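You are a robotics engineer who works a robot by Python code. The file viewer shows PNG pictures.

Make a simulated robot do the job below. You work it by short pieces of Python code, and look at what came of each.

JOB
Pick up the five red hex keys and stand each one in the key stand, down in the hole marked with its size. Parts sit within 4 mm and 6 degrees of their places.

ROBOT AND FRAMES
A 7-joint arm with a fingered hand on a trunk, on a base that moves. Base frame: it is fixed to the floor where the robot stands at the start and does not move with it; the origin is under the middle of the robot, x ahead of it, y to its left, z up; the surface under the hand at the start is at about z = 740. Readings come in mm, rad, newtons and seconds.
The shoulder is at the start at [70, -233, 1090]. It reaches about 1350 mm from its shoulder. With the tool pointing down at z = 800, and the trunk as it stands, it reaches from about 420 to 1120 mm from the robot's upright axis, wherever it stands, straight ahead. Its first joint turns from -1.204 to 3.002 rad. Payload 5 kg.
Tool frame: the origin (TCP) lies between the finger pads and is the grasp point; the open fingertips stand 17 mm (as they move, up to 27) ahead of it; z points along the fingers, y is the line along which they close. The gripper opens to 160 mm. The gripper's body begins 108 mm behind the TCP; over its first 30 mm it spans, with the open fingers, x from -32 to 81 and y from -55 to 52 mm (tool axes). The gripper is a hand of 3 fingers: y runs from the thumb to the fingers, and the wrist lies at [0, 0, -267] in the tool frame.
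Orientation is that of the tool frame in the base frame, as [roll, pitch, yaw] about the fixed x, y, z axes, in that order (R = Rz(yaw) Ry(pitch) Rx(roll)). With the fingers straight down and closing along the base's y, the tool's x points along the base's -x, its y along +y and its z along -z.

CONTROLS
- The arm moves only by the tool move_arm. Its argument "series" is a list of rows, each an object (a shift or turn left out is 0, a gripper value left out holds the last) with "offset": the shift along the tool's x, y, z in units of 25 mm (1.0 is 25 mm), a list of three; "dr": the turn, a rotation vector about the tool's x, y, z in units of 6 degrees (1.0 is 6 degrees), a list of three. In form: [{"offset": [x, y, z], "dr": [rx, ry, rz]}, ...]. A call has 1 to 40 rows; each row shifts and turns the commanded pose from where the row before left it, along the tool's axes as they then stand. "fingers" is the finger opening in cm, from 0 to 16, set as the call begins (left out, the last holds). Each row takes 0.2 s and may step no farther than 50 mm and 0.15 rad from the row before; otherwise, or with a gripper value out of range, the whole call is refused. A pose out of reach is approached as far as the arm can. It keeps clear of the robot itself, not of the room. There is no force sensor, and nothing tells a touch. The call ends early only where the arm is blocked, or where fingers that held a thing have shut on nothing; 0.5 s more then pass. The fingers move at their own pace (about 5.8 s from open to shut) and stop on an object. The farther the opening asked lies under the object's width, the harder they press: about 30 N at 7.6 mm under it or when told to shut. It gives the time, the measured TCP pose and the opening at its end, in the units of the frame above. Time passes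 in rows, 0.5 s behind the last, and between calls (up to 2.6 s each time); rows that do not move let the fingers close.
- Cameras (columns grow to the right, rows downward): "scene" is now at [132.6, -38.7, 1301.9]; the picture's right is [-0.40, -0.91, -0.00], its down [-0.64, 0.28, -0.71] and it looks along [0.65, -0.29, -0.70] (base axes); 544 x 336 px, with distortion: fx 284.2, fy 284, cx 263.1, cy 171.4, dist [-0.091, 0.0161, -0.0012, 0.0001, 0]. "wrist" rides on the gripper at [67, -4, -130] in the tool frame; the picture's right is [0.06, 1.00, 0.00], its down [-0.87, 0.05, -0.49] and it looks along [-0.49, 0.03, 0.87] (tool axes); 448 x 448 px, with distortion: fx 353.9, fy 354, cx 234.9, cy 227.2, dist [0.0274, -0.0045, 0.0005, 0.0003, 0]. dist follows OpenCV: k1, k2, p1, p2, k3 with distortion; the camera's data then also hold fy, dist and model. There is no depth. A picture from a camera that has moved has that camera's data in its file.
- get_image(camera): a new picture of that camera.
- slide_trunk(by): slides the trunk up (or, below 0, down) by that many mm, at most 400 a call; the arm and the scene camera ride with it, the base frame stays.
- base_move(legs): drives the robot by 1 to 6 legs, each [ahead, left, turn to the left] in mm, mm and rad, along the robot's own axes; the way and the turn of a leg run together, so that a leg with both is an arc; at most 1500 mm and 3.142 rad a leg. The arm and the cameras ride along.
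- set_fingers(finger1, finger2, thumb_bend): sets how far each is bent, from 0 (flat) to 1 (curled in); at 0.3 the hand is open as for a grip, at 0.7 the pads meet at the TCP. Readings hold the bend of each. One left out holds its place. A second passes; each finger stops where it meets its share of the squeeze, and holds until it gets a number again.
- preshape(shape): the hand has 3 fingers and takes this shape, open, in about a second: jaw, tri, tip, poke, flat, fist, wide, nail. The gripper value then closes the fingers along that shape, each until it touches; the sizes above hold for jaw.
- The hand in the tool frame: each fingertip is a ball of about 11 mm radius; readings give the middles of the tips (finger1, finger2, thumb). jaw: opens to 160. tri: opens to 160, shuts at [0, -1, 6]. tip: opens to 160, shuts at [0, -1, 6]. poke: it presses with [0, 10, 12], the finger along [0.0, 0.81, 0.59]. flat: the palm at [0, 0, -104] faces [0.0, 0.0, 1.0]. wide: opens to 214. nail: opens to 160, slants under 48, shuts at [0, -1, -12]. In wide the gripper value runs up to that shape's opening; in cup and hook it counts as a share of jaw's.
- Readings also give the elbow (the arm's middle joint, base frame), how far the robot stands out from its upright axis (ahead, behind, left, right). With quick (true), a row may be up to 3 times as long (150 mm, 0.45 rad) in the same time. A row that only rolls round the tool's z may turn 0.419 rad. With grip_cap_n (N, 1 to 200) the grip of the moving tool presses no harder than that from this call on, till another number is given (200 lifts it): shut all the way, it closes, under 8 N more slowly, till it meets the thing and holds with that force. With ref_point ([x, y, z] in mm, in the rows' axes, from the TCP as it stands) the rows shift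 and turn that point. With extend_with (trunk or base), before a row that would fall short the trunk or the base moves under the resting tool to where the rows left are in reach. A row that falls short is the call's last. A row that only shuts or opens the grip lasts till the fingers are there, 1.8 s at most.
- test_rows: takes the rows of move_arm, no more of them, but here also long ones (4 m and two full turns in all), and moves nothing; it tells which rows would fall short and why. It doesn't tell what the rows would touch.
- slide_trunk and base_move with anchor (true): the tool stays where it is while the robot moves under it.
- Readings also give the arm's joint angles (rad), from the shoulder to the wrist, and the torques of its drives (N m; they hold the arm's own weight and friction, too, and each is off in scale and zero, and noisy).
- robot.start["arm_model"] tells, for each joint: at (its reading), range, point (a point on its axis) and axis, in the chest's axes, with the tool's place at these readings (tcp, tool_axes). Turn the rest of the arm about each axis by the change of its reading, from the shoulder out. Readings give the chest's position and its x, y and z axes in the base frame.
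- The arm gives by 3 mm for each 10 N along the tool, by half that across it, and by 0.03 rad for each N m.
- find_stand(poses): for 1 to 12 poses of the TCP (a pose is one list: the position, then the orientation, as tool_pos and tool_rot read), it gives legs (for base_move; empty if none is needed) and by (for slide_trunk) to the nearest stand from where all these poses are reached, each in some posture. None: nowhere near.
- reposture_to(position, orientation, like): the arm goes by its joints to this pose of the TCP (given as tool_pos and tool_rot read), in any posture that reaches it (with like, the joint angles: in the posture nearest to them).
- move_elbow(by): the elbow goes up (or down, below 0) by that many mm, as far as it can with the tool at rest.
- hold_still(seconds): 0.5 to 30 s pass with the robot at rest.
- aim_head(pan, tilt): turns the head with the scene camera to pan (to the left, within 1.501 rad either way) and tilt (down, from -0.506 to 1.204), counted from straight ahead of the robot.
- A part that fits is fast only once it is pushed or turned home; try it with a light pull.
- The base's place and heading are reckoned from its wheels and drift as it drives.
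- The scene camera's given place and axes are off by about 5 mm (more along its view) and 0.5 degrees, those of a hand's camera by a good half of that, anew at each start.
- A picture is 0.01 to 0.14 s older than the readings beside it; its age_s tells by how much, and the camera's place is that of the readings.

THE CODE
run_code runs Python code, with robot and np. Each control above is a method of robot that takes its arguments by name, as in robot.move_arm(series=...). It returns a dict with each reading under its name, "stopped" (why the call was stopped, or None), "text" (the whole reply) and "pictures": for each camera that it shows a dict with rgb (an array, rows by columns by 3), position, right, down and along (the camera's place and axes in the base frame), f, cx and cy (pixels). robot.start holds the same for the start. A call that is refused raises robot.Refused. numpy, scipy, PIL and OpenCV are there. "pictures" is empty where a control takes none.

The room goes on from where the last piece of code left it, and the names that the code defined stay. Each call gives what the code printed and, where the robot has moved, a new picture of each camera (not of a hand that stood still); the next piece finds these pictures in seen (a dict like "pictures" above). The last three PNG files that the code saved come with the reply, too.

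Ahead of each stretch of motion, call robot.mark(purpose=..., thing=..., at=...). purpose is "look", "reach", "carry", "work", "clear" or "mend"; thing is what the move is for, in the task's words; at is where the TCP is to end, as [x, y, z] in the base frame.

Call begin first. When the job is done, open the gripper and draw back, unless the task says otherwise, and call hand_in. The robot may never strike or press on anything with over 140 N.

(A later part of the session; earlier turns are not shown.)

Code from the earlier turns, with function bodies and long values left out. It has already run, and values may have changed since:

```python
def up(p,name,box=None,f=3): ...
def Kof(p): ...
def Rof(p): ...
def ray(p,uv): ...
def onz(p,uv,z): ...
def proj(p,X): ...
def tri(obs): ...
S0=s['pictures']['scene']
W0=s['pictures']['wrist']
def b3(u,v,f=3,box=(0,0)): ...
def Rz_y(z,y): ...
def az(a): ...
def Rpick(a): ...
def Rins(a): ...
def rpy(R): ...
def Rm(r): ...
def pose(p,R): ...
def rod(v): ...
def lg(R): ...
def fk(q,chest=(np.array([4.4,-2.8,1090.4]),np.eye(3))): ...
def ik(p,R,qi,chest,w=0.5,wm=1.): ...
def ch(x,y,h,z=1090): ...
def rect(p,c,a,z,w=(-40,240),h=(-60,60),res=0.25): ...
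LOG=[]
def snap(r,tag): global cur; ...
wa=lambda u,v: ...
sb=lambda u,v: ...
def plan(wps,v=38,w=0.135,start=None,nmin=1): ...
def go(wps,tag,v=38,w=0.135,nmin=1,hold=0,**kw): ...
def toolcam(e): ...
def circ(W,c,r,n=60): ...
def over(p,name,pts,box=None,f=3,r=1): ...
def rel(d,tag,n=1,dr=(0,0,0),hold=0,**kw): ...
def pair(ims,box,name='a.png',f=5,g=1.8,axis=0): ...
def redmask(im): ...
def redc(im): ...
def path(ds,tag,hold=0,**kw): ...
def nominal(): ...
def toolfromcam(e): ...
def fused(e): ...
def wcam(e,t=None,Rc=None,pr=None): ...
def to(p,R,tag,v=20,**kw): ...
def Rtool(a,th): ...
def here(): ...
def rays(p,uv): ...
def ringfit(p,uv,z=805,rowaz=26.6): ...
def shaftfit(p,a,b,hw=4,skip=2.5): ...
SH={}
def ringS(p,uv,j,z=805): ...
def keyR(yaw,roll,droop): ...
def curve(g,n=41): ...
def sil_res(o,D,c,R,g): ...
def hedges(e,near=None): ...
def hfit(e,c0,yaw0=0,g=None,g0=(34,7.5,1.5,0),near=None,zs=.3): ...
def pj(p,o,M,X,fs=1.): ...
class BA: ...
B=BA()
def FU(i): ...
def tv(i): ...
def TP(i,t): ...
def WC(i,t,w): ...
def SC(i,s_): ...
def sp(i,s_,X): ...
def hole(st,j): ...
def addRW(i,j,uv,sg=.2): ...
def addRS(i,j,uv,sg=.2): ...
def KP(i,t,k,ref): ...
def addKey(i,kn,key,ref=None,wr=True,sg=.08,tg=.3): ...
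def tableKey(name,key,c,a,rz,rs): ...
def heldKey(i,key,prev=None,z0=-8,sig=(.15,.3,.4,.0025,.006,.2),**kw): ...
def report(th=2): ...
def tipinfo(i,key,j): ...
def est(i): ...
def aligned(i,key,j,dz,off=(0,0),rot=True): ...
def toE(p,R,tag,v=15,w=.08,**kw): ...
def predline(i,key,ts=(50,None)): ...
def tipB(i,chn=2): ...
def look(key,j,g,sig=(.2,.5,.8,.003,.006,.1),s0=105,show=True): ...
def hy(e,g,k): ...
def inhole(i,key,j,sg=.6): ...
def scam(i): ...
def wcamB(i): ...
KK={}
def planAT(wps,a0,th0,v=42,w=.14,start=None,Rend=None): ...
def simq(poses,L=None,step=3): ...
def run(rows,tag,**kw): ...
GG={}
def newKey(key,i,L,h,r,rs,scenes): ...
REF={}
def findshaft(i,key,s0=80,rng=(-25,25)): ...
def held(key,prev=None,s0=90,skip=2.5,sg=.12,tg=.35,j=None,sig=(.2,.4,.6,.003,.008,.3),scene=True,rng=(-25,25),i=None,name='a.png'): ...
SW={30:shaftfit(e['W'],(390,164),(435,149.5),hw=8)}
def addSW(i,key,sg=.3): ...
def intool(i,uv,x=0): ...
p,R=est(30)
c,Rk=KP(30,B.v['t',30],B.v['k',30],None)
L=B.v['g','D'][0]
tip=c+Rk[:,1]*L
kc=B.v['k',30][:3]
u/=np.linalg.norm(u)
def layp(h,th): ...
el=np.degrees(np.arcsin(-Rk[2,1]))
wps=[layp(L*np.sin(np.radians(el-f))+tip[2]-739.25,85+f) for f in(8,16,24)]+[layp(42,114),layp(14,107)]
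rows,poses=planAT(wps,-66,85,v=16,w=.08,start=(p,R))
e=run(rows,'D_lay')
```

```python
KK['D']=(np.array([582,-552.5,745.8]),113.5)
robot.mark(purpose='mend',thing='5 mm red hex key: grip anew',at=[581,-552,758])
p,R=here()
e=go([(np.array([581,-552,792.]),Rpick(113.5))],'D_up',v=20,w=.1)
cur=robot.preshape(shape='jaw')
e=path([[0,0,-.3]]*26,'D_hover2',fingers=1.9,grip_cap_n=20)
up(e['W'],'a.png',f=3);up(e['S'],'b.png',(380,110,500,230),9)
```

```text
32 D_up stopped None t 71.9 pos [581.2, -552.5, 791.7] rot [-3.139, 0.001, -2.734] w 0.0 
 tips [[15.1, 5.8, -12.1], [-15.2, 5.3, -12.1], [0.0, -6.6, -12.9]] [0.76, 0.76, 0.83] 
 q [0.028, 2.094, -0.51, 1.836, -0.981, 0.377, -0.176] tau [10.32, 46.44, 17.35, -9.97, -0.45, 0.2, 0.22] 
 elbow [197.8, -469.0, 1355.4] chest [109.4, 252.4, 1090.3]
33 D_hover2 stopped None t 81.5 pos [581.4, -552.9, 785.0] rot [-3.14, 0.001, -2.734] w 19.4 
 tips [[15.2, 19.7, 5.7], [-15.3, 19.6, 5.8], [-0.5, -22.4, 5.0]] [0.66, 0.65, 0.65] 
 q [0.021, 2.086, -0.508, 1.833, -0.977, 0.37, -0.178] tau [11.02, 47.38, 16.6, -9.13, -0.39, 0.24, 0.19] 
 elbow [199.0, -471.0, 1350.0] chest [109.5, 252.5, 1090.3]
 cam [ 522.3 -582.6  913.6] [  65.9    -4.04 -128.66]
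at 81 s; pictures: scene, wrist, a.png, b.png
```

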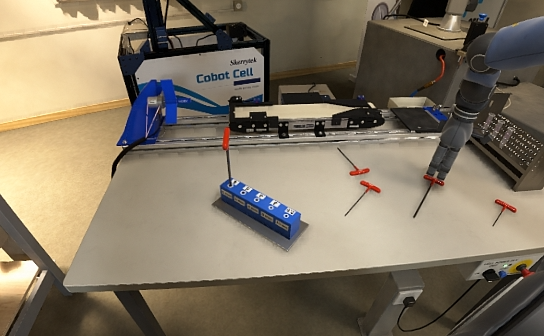

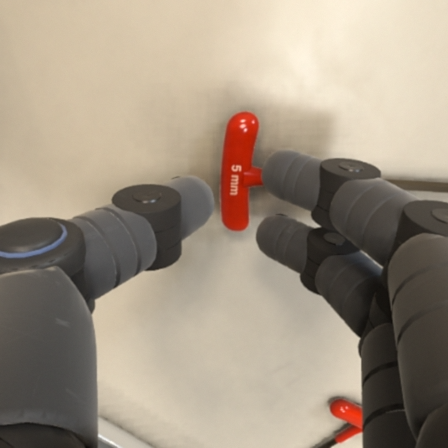

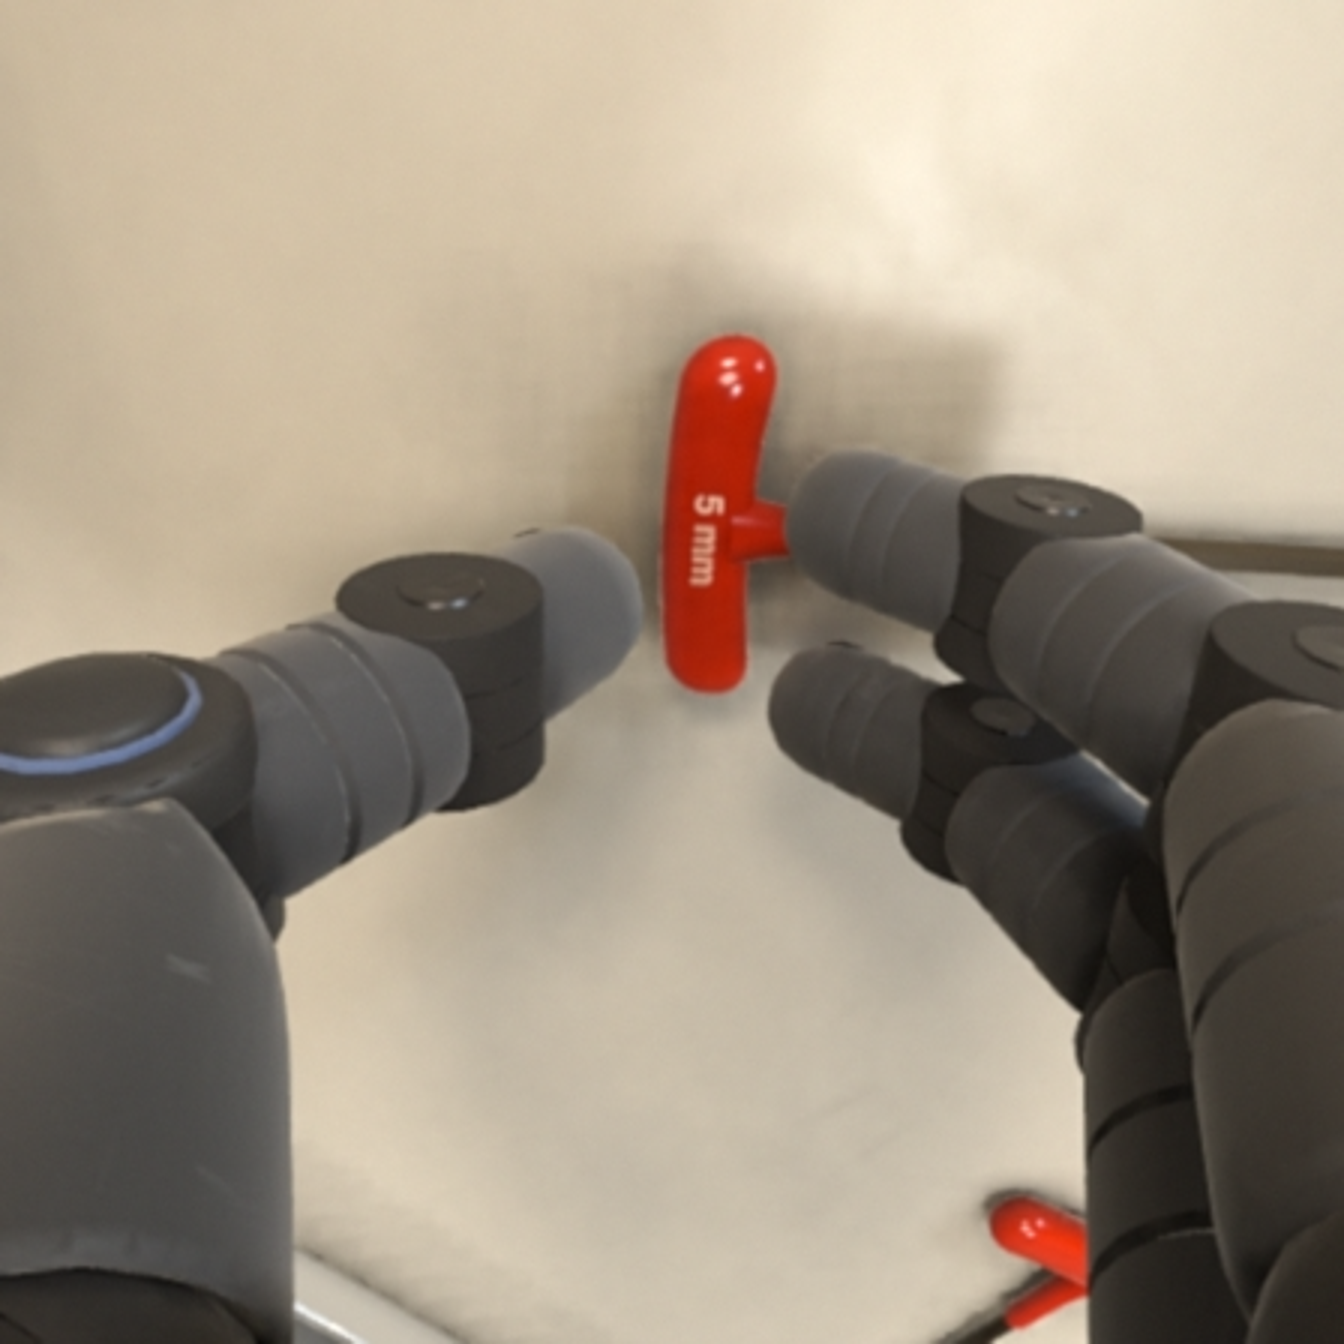

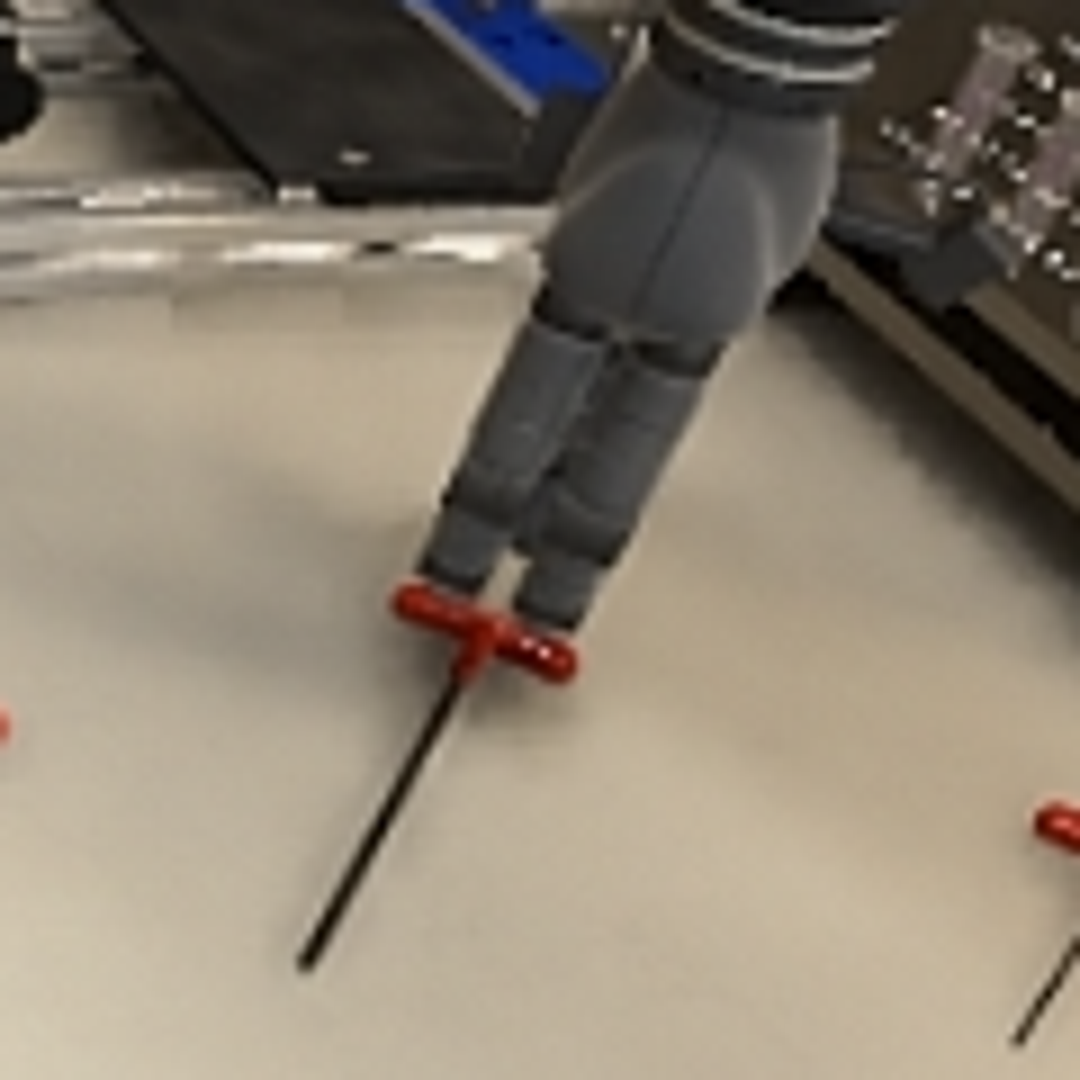

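```python
i=33;p,R=FU(i);c0,a0=KK['D'];print(hfit(e,R.T@(c0-p),g=GG['D']))
ref=tableKey('Dt2','D',c0,a0,6.7,2.6);REF['D']=ref
SH[33]=shaftfit(e['S'],b3(445,705,9,(380,110)),b3(305,968,9,(380,110)),hw=3.5);addKey(33,'Dt2','D',ref);B.solve(3);report()
c,Rk=KP(0,None,B.v['Dt2'],ref);a=np.degrees(np.arctan2(Rk[1,1],Rk[0,1]));print(c,a)
e=toE(np.r_[(c+az(a)*1.7)[:2],755.3],Rpick(a),'D_down2',v=12)
print(hfit(e,np.array([0,-2,9.5]),g=GG['D'],zs=3))
pair([LOG[-2]['W'],e['W']],(120,100,448,320),f=3,g=1.2)
```

```text
(array([ 0.53, -1.31, 38.53,  0.01,  0.  , 23.72,  7.26,  1.67,  0.01]), np.float64(0.1651864194233354), np.int64(107))
w [ 0.68 -0.85 -2.29 -0.97 -1.83 -3.19] [0. 0. 0. 0. 0. 0.]
s [ 1.03 -1.04  0.79 -3.75  7.07 -0.62 -0.06] [0. 0. 0. 0. 0. 0. 0.]
st [775.49  40.67 806.58  26.41  43.96] [0. 0. 0. 0. 0.]
zt [739.08] [0.]
{}
[ 581.35 -553.57  745.76] 113.44299775215207
34 D_down2 stopped None t 82.6 pos [580.9, -551.8, 757.4] rot [-3.139, 0.001, -2.734] w 19.8 
 tips [[15.2, 19.7, 5.7], [-15.3, 19.6, 5.8], [-0.5, -22.4, 5.0]] [0.66, 0.65, 0.65] 
 q [0.003, 2.054, -0.511, 1.831, -0.963, 0.335, -0.176] tau [8.04, 42.49, 14.08, -7.26, -0.15, 0.55, 0.26] 
 elbow [204.4, -481.7, 1335.9] chest [110.5, 253.1, 1089.8]
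 fused [ 581.13 -552.01  758.32] err [0.46 0.   3.02] [-3.57 -1.63 -0.92]
(array([ 0.87, -1.89, 12.23,  0.01,  0.  , 23.72,  7.26,  1.67,  0.01]), np.float64(0.20449690159768763), np.int64(115))
at 83 s; pictures: scene, wrist, a.png
```

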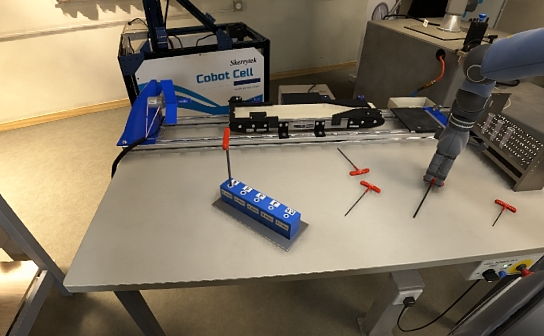

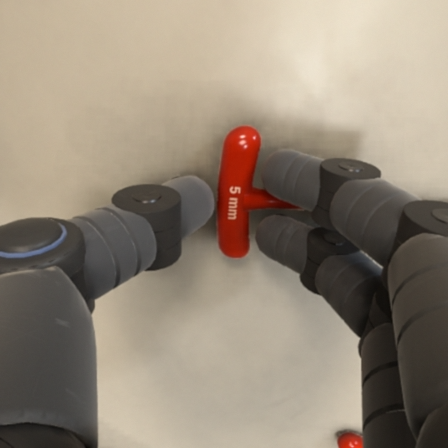

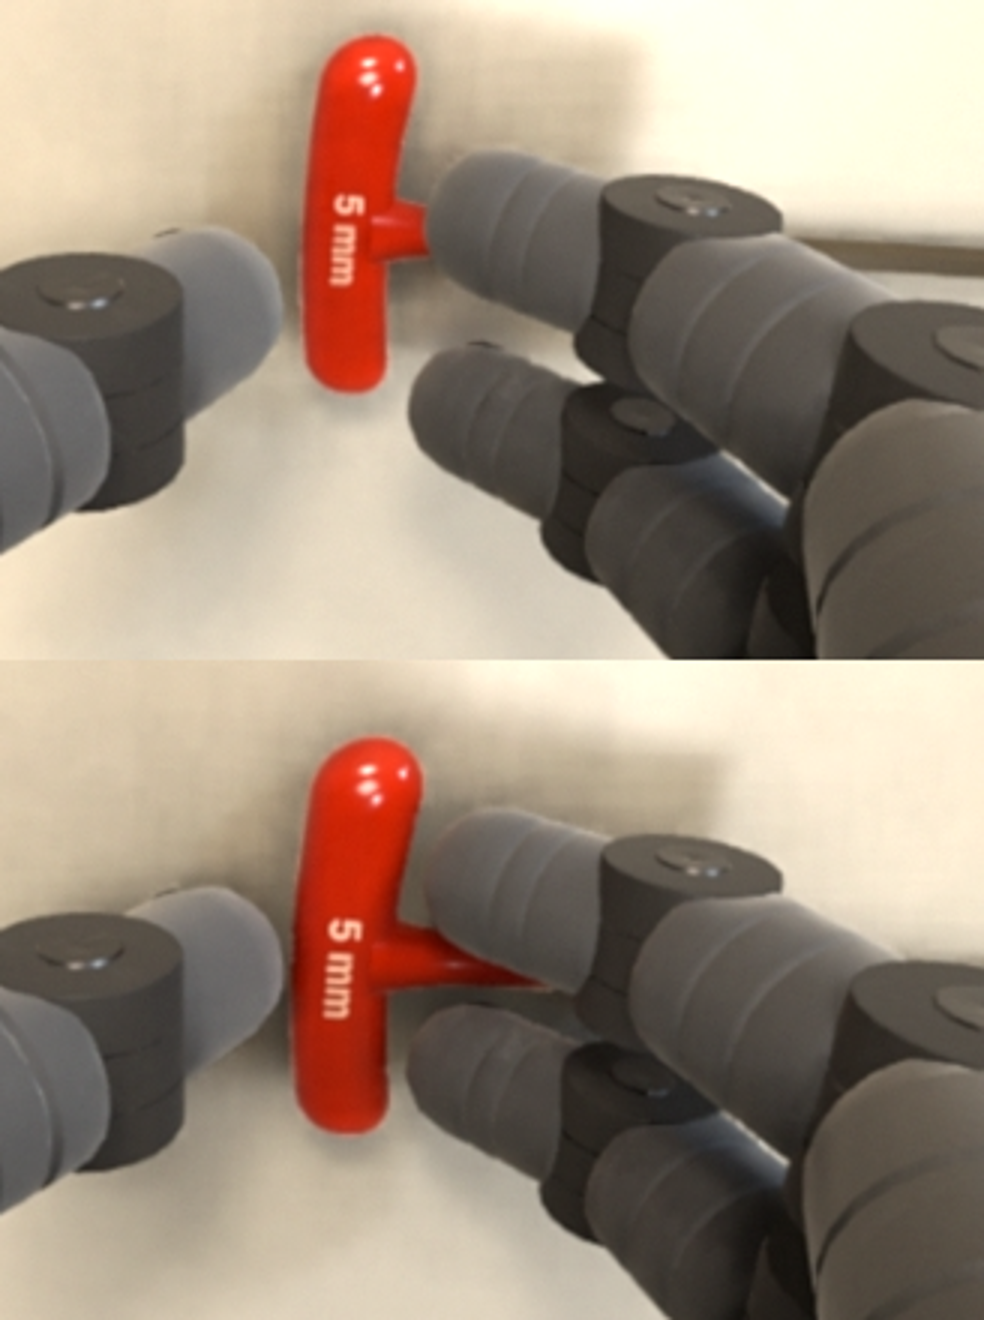

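```python
addKey(34,'Dt2','D',ref)
e=path([[0,0,8],[0,0,14],[0,0,8]],'D_up2')
cur=robot.preshape(shape='nail')
e=path([[0,0,-.2]]*20+[[0,0,-3]]*5,'D_hover3',fingers=2.0)
p,R=fused(e);print(hfit(e,R.T@(c-p),g=GG['D']));addKey(len(LOG)-1,'Dt2','D',ref);B.solve(3)
c,Rk=KP(0,None,B.v['Dt2'],ref);a=np.degrees(np.arctan2(Rk[1,1],Rk[0,1]));print(c,a)
e=toE(np.r_[(c+az(a)*1.9)[:2],737.7],Rpick(a),'D_down3',v=12)
print(hfit(e,np.array([0,-2,-7.5]),g=GG['D'],zs=3))
```

```text
35 D_up2 stopped None t 83.7 pos [581.1, -552.7, 784.6] rot [-3.141, 0.0, -2.733] w 19.2 
 tips [[15.2, 19.7, 5.7], [-15.3, 19.6, 5.8], [-0.5, -22.4, 5.0]] [0.66, 0.65, 0.65] 
 q [0.026, 2.084, -0.508, 1.833, -0.983, 0.372, -0.18] tau [10.15, 47.18, 16.89, -9.82, -0.48, 0.23, 0.28] 
 elbow [197.0, -473.3, 1351.9] chest [110.8, 252.7, 1089.6]
 cam [ 522.5 -582.7  915.7] [  65.7    -4.33 -131.1 ]
36 D_hover3 stopped None t 92.3 pos [579.4, -551.3, 765.5] rot [-3.141, -0.001, -2.733] w 19.5 
 tips [[15.7, 19.7, -12.0], [-14.6, 20.7, -11.8], [0.0, -22.3, -13.9]] [0.71, 0.71, 0.56] 
 q [0.014, 2.061, -0.515, 1.833, -0.972, 0.347, -0.178] tau [11.05, 48.37, 16.44, -8.92, -0.28, 0.12, 0.32] 
 elbow [204.0, -479.0, 1340.9] chest [110.8, 252.7, 1089.6]
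 cam [ 519.6 -583.3  896. ] [  67.72   -5.68 -130.43]
(array([-1.14, -2.61, 19.96,  0.01,  0.  , 23.72,  7.26,  1.67,  0.01]), np.float64(0.2055322498102197), np.int64(116))
[ 581.01 -553.65  745.76] 113.30885859720333
37 D_down3 stopped None t 93.7 pos [581.6, -551.4, 738.2] rot [-3.141, 0.0, -2.733] w 19.8 
 tips [[15.7, 19.7, -12.0], [-14.6, 20.7, -11.8], [0.0, -22.3, -13.9]] [0.71, 0.71, 0.56] 
 q [-0.014, 2.026, -0.508, 1.822, -0.96, 0.314, -0.18] tau [10.6, 47.36, 17.01, -9.02, -0.5, 0.18, 0.26] 
 elbow [209.2, -484.4, 1317.0] chest [110.7, 253.0, 1089.7]
 fused [ 581.5  -551.71  738.54] err [1.24 0.19 0.84] [-0.8   0.83  2.51]
(array([ 1.58, -1.79, -7.77,  0.01,  0.  , 23.72,  7.26,  1.67,  0.01]), np.float64(0.2334966626575298), np.int64(125))
at 94 s; pictures: scene, wrist
```

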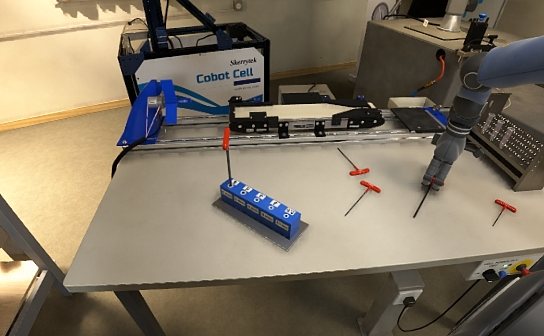

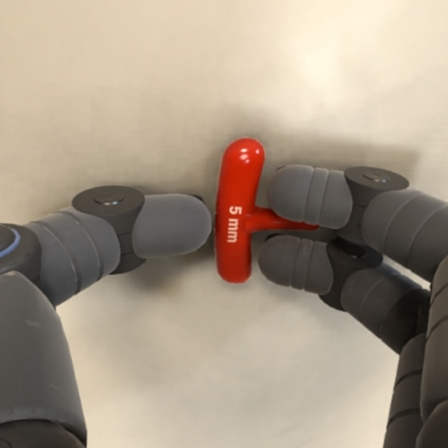

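```python
R=e['R'];e=rel(R[:,0]*1.5+[0,0,-1.3],'D_ctr')
print(hfit(e,np.array([0,-2,-8.]),g=GG['D'],zs=3)[0][:4])
e=rel([0,0,0],'D_grip2',fingers=0,grip_cap_n=16);iG=len(LOG)-1
held('D',None,j=1,s0=100,rng=(-3,5))
robot.mark(purpose='carry',thing='5 mm red hex key, to the hole marked 5',at=[738,27,948])
if 9<e['r']['grip_width']<16:
    e=path([[0,0,5],[0,0,8],[0,0,8],[0,0,8]],'D_lift2');held('D',iG,j=1,s0=100,rng=(-5,12))
pair([LOG[-2]['W'],e['W']],(120,100,448,320),'b.png',f=3,g=1.2)
```

```text
38 D_ctr stopped None t 94.4 pos [581.3, -551.4, 738.0] rot [-3.141, 0.0, -2.733] w 20.4 
 tips [[15.7, 19.7, -12.0], [-14.6, 20.7, -11.8], [0.0, -22.3, -13.9]] [0.71, 0.71, 0.56] 
 q [-0.012, 2.026, -0.51, 1.822, -0.96, 0.312, -0.18] tau [9.21, 45.2, 14.52, -7.88, -0.71, 0.15, 0.25] 
 elbow [209.2, -484.4, 1317.0] chest [110.7, 253.1, 1089.7]
 cam [ 522.3 -582.5  868.7] [  66.5    -5.18 -130.7 ]
[ 1.06 -1.95 -7.75  0.01]
39 D_grip2 stopped None t 95.4 pos [580.3, -552.2, 737.2] rot [-3.141, 0.0, -2.733] w 12.8 
 tips [[14.4, 16.2, -13.2], [-15.8, 16.5, -12.8], [0.2, -17.4, -14.2]] [0.73, 0.73, 0.58] 
 q [-0.014, 2.025, -0.51, 1.822, -0.96, 0.312, -0.18] tau [9.31, 46.23, 15.73, -8.9, -0.26, -0.18, 0.13] 
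 elbow [209.2, -484.4, 1317.0] chest [110.6, 253.1, 1089.6]
 cam [ 521.6 -581.8  868.5] [  65.63   -3.92 -131.3 ]
handle [ 0.84 -2.12 -8.66] 0.58 0.25 79
shaft 125 (array([423.87, 197.69]), array([413.34, 217.53]), np.float64(0.054684178091074336))
39 tip-hole [-232.63 -396.17  -66.35] +- [0.63 1.14 1.6 ] lean [-22.68  52.59] key [ 0.43 -1.64 -7.96] [ 0.09 -0.05  1.59]
40 D_lift2 stopped None t 96.6 pos [580.5, -553.1, 765.2] rot [-3.139, -0.001, -2.733] w 11.3 
 tips [[15.4, 15.7, -11.8], [-14.6, 15.4, -11.8], [0.2, -17.4, -14.2]] [0.73, 0.72, 0.58] 
 q [0.007, 2.066, -0.513, 1.831, -0.965, 0.349, -0.176] tau [10.58, 47.16, 17.32, -9.8, -0.49, 0.32, 0.17] 
 elbow [204.1, -477.7, 1340.5] chest [109.7, 253.6, 1089.3]
 cam [ 521.3 -582.4  896.5] [  66.1    -3.71 -131.22]
handle [ 0.66 -2.46 -7.24] 0.89 0.23 64
shaft 120 (array([427.01, 191.64]), array([415.59, 213.28]), np.float64(0.03935751486717947))
40 tip-hole [-231.92 -397.84  -51.43] +- [0.63 1.16 1.64] lean [-22.5   52.42] key [ 0.54 -1.93 -7.54] [0.19 0.07 5.24]
at 97 s; pictures: scene, wrist, a.png, b.png
```

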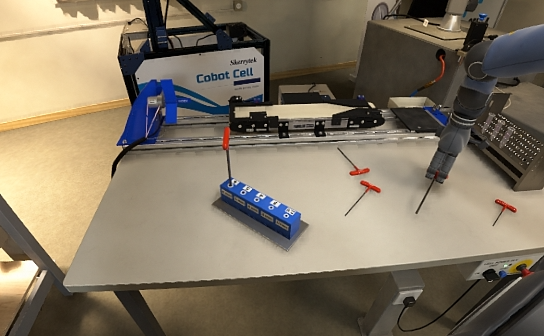

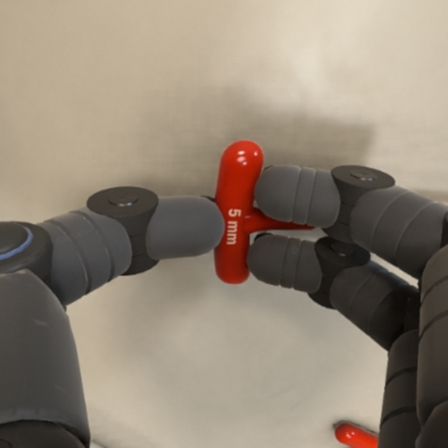

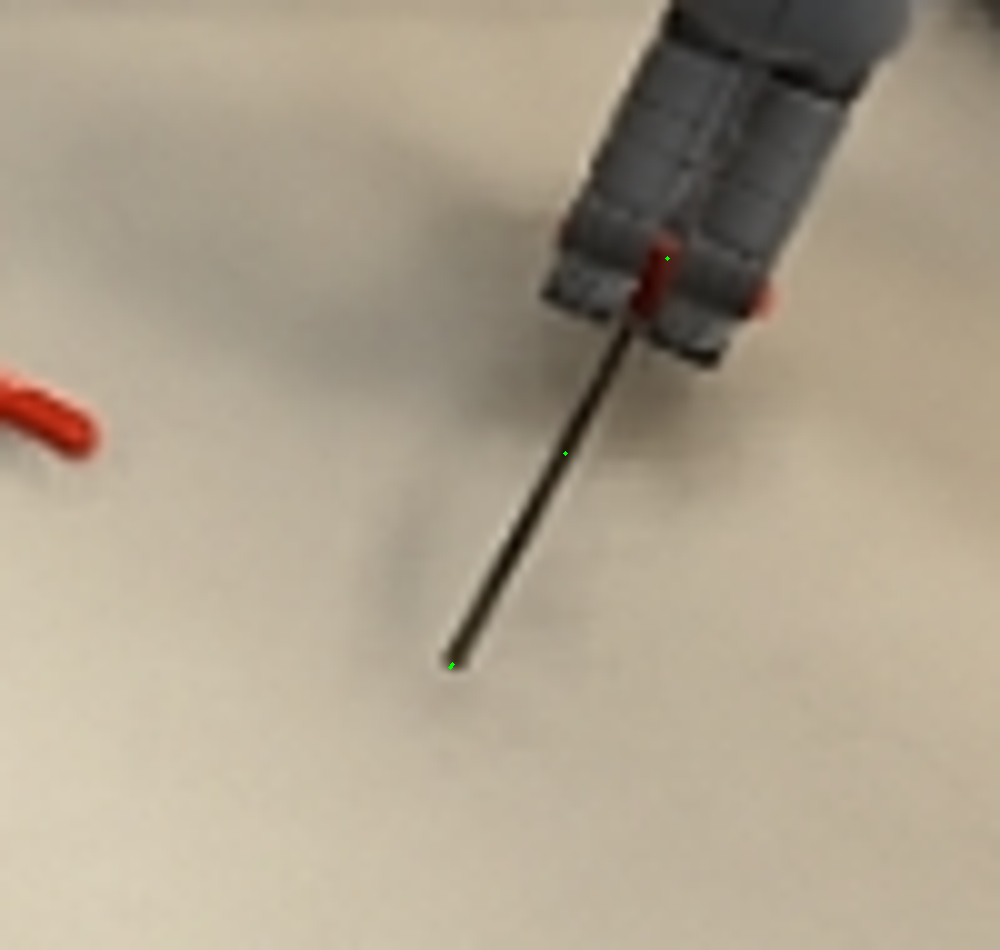

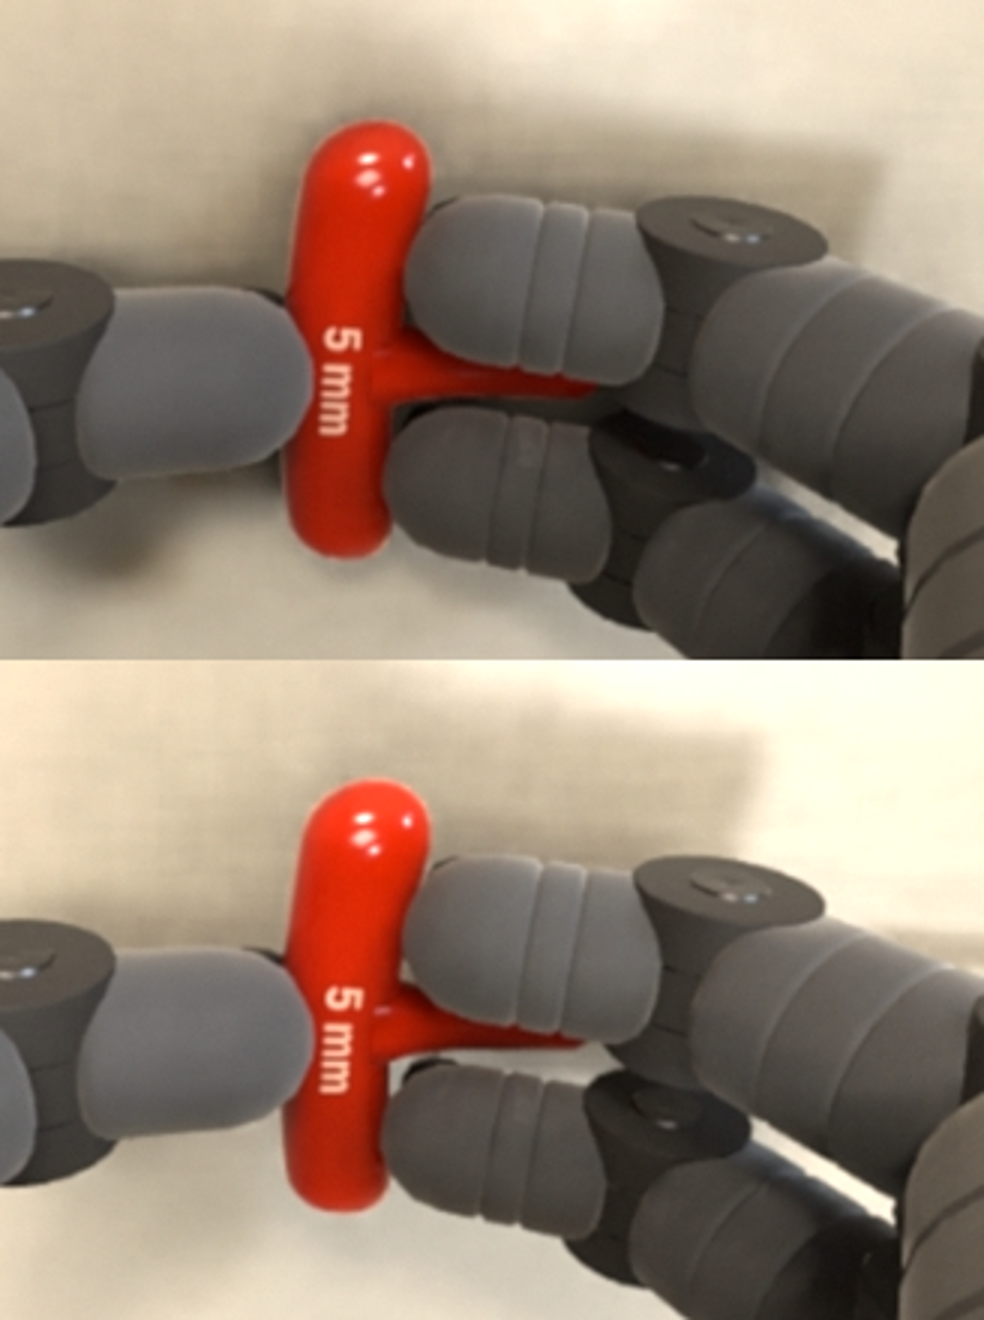

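```python
iL=len(LOG)-1
wps=[([585,-538,835],-58,72),([592,-495,915],-35,48)]
rows,poses=planAT(wps,a-180,90,v=22,w=.09,start=est(iL));simq(poses,195)
e=run(rows,'D_mid2');held('D',iL,j=1,s0=110,rng=(-20,20))
pair([LOG[-2]['W'],e['W']],(120,100,448,320),'b.png',f=3,g=1.2)
```

```text
0 [ 580. -553.  766.] [-0.02  2.06 -0.5   1.81 -0.96  0.35 -0.18] 0.0 wr [ 573. -520. 1121.] el [ 207. -482. 1335.] [ 503. -374.  765.]
3 [ 583. -547.  801.] [ 0.06  2.13 -0.54  1.94 -0.93  0.2  -0.16] 0.0 wr [ 551. -478. 1153.] el [ 185. -464. 1370.] [ 495. -375.  771.]
6 [ 586. -534.  847.] [ 0.18  2.19 -0.59  2.1  -0.88 -0.01 -0.2 ] 0.0 wr [ 511. -425. 1184.] el [ 145. -445. 1400.] [ 483. -384.  776.]
9 [ 589. -516.  885.] [ 0.34  2.23 -0.67  2.23 -0.81 -0.2  -0.33] 0.0 wr [ 461. -392. 1197.] el [  91. -436. 1404.] [ 475. -398.  780.]
12 [ 592. -497.  912.] [ 0.52  2.24 -0.8   2.31 -0.69 -0.32 -0.55] 0.0 wr [ 409. -383. 1197.] el [  30. -434. 1385.] [ 473. -410.  784.]
13 [ 592. -495.  915.] [ 0.55  2.24 -0.82  2.32 -0.68 -0.33 -0.58] 0.0 wr [ 403. -383. 1196.] el [  21. -435. 1378.] [ 473. -412.  785.]
41 D_mid2 stopped None t 99.6 pos [590.4, -495.8, 916.0] rot [-2.409, 0.003, -2.183] w 10.4 
 tips [[15.4, 15.7, -11.8], [-14.6, 15.4, -11.8], [0.2, -17.4, -14.2]] [0.72, 0.73, 0.58] 
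 q [0.469, 2.302, -0.817, 2.334, -0.586, -0.316, -0.564] tau [-0.96, 34.0, 15.83, -9.47, 1.03, -0.73, 0.17] 
 elbow [35.1, -407.1, 1415.7] chest [109.0, 254.2, 1089.4]
handle [ 0.88 -2.77 -7.92] 0.92 0.28 71
shaft 93 (array([438.42, 175.38]), array([436.16, 207.73]), np.float64(0.05467011453089048))
41 tip-hole [-256.54 -437.21  -24.94] +- [0.93 1.49 1.56] lean [-31.93  22.9 ] key [ 0.52 -2.2  -7.53] [0.26 0.07 4.74]
at 100 s; pictures: scene, wrist, a.png, b.png
```

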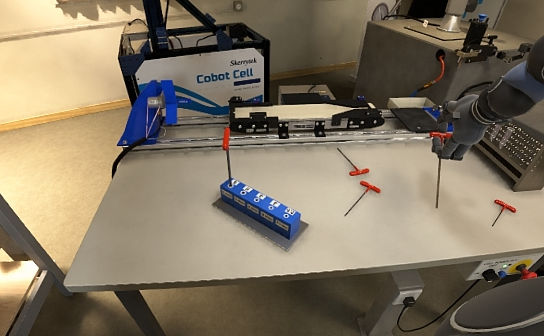

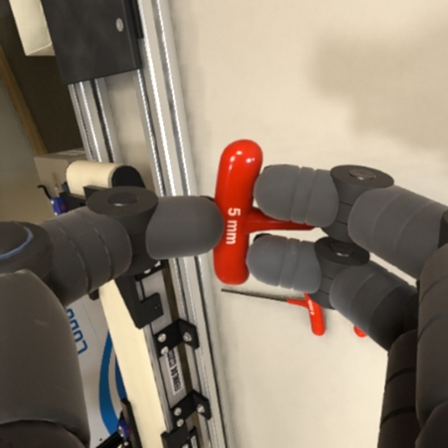

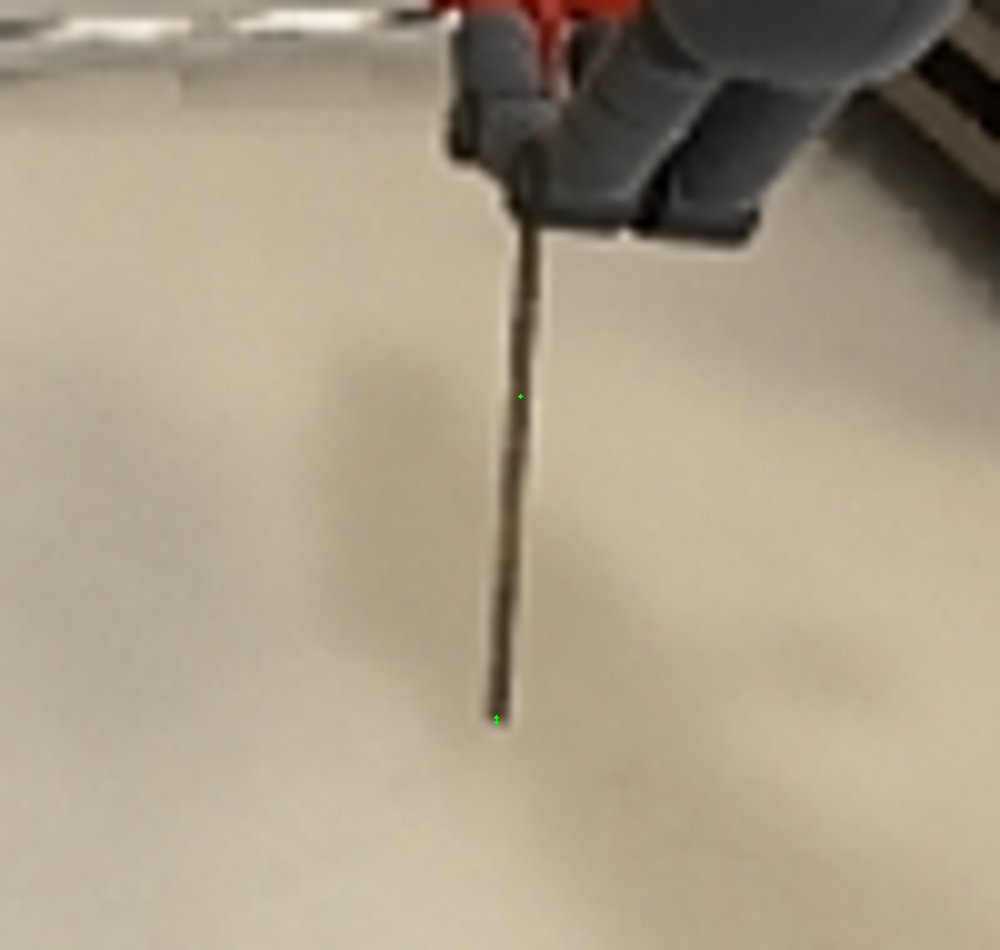

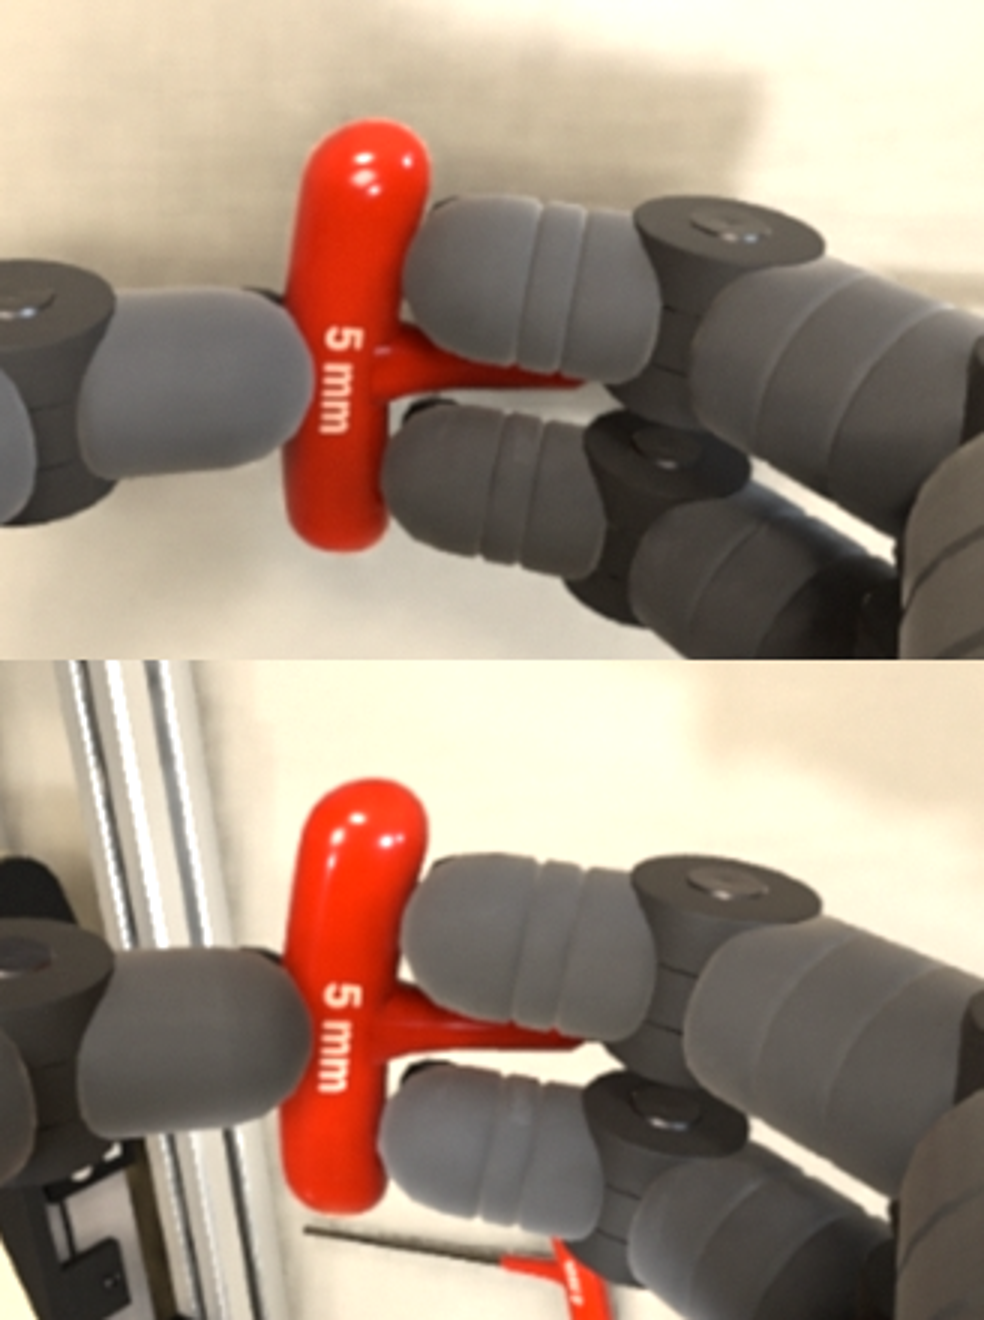

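```python
iM=len(LOG)-1
rows,poses=planAT([([640,-360,995],30,14)],-35,48,v=30,w=.115,start=est(iM));simq(poses,195)
e=run(rows,'D_mid3',grip_cap_n=13);held('D',iM,j=1,s0=110,rng=(-22,20))
pair([LOG[-2]['W'],e['W']],(120,100,448,320),'b.png',f=3,g=1.2)
```

```text
0 [ 591. -495.  916.] [ 0.48  2.28 -0.82  2.32 -0.61 -0.32 -0.57] 0.0 wr [ 402. -382. 1198.] el [  33. -419. 1406.] [ 473. -412.  786.]
3 [ 599. -473.  929.] [ 0.66  2.27 -0.96  2.35 -0.47 -0.32 -0.84] 0.0 wr [ 362. -390. 1184.] el [ -21. -426. 1367.] [ 480. -419.  785.]
6 [ 612. -439.  949.] [ 0.87  2.27 -1.16  2.35 -0.24 -0.17 -1.21] 0.0 wr [ 317. -414. 1154.] el [ -77. -426. 1316.] [ 504. -424.  787.]
9 [ 624. -405.  969.] [ 0.99  2.25 -1.31  2.3  -0.06  0.08 -1.47] 0.0 wr [ 300. -445. 1122.] el [ -98. -434. 1273.] [ 541. -417.  793.]
12 [ 636. -371.  988.] [ 1.07  2.19 -1.39  2.21  0.07  0.38 -1.6 ] 0.0 wr [ 313. -480. 1092.] el [ -86. -453. 1236.] [ 585. -395.  802.]
14 [ 640. -360.  995.] [ 1.09  2.16 -1.41  2.18  0.11  0.48 -1.62] 0.0 wr [ 324. -492. 1082.] el [ -76. -462. 1224.] [ 599. -384.  806.]
42 D_mid3 stopped None t 103.4 pos [640.1, -360.1, 993.2] rot [-1.813, 0.001, -1.046] w 10.0 
 tips [[14.9, 14.9, -11.5], [-14.6, 15.4, -11.8], [-0.4, -17.2, -13.0]] [0.73, 0.73, 0.58] 
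 q [0.976, 2.176, -1.374, 2.189, 0.209, 0.471, -1.597] tau [-7.8, 23.52, 20.07, -4.51, 3.17, 0.2, 0.17] 
 elbow [-60.5, -455.3, 1261.7] chest [108.5, 253.7, 1089.4]
handle [ 1.29 -2.89 -9.11] 1.22 0.21 69
shaft 148 (array([401.89, 150.79]), array([401.77, 178.47]), np.float64(0.02796009205848738))
42 tip-hole [-149.55 -410.61    4.1 ] +- [0.71 0.75 1.15] lean [-14.27  -7.75] key [ 0.48 -2.34 -7.59] [ 0.41  0.01 -2.56]
at 103 s; pictures: scene, wrist, a.png, b.png
```

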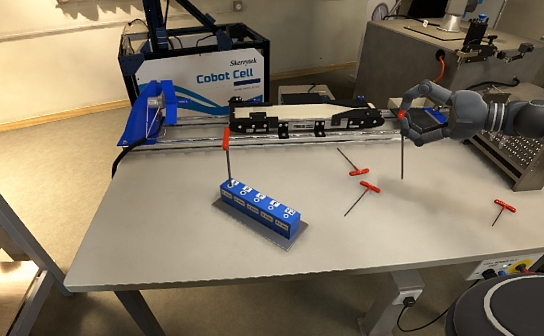

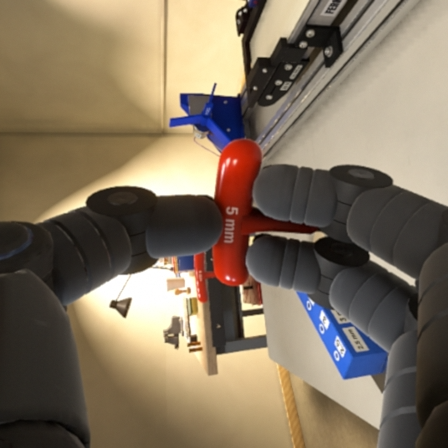

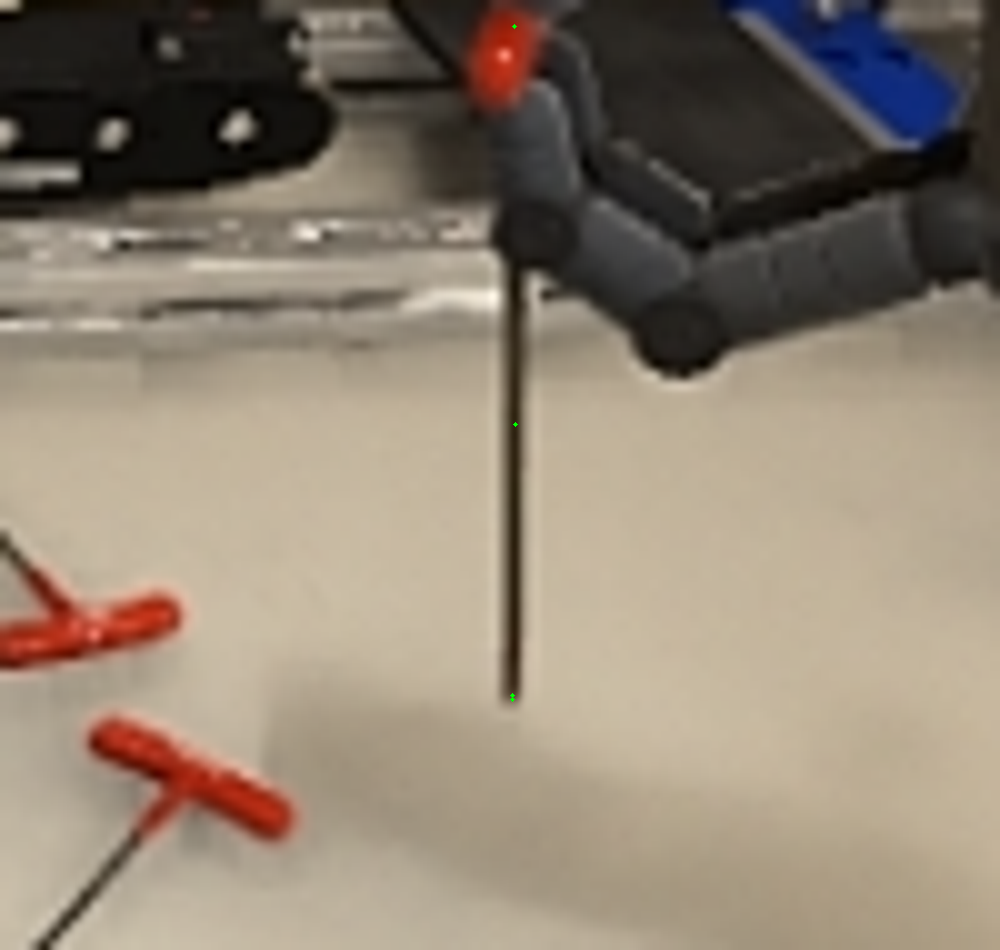

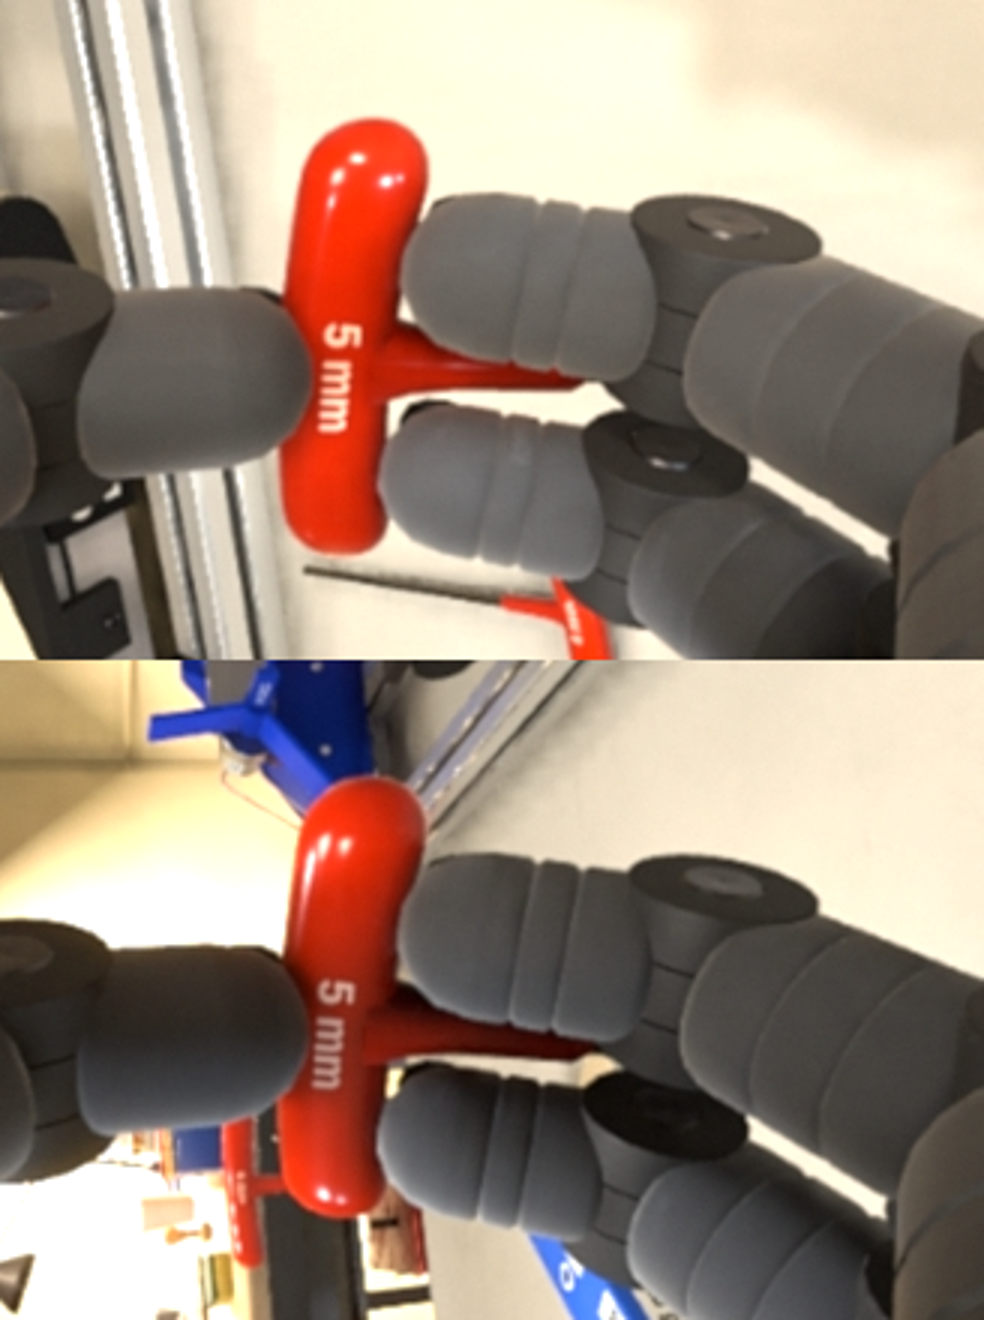

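```python
def hoverpose(i,key,j,dz,a=65,dd=0):
    k=B.v['k',i].copy();k[5]+=np.radians(dd);th=np.degrees(k[5]);R=Rtool(a,th);return hole(B.v['st'],j)+[0,0,dz]-R@(k[:3]+keyR(*k[3:])[:,1]*B.v['g',key][0]),a,th
iM=len(LOG)-1;hp=hoverpose(iM,'D',1,45,dd=-1)
rows,poses=planAT([([690,-160,1035],54,2),hp],30,14,v=34,w=.115,start=est(iM))
e=run(rows,'D_up3',grip_cap_n=8);held('D',iM,j=1,s0=135,rng=(-22,20))
pair([LOG[-2]['W'],e['W']],(120,100,448,320),'b.png',f=3,g=1.5)
```

```text
43 D_up3 stopped None t 106.7 pos [742.1, 27.3, 1044.7] rot [-1.503, 0.004, -0.438] w 11.2 
 tips [[15.1, 16.1, -11.6], [-14.4, 15.9, -11.3], [0.1, -18.2, -13.8]] [0.72, 0.72, 0.58] 
 q [1.007, 1.538, -1.154, 2.299, 0.119, 0.394, -1.665] tau [13.43, 18.8, 20.17, -0.68, 3.14, 0.32, 0.27] 
 elbow [225.6, -533.4, 1075.4] chest [110.5, 253.8, 1089.4]
handle [ 1.58 -2.67 -8.53] 1.0 0.21 60
shaft 125 (array([239.15, 158.64]), array([239.48, 178.24]), np.float64(0.026853290549754265))
43 tip-hole [ 4.7   4.99 45.7 ] +- [0.83 0.42 1.12] lean [0.25 1.97] key [ 0.75 -2.21 -7.41] [ 0.41 -0.   -1.91]
at 107 s; pictures: scene, wrist, a.png, b.png
```

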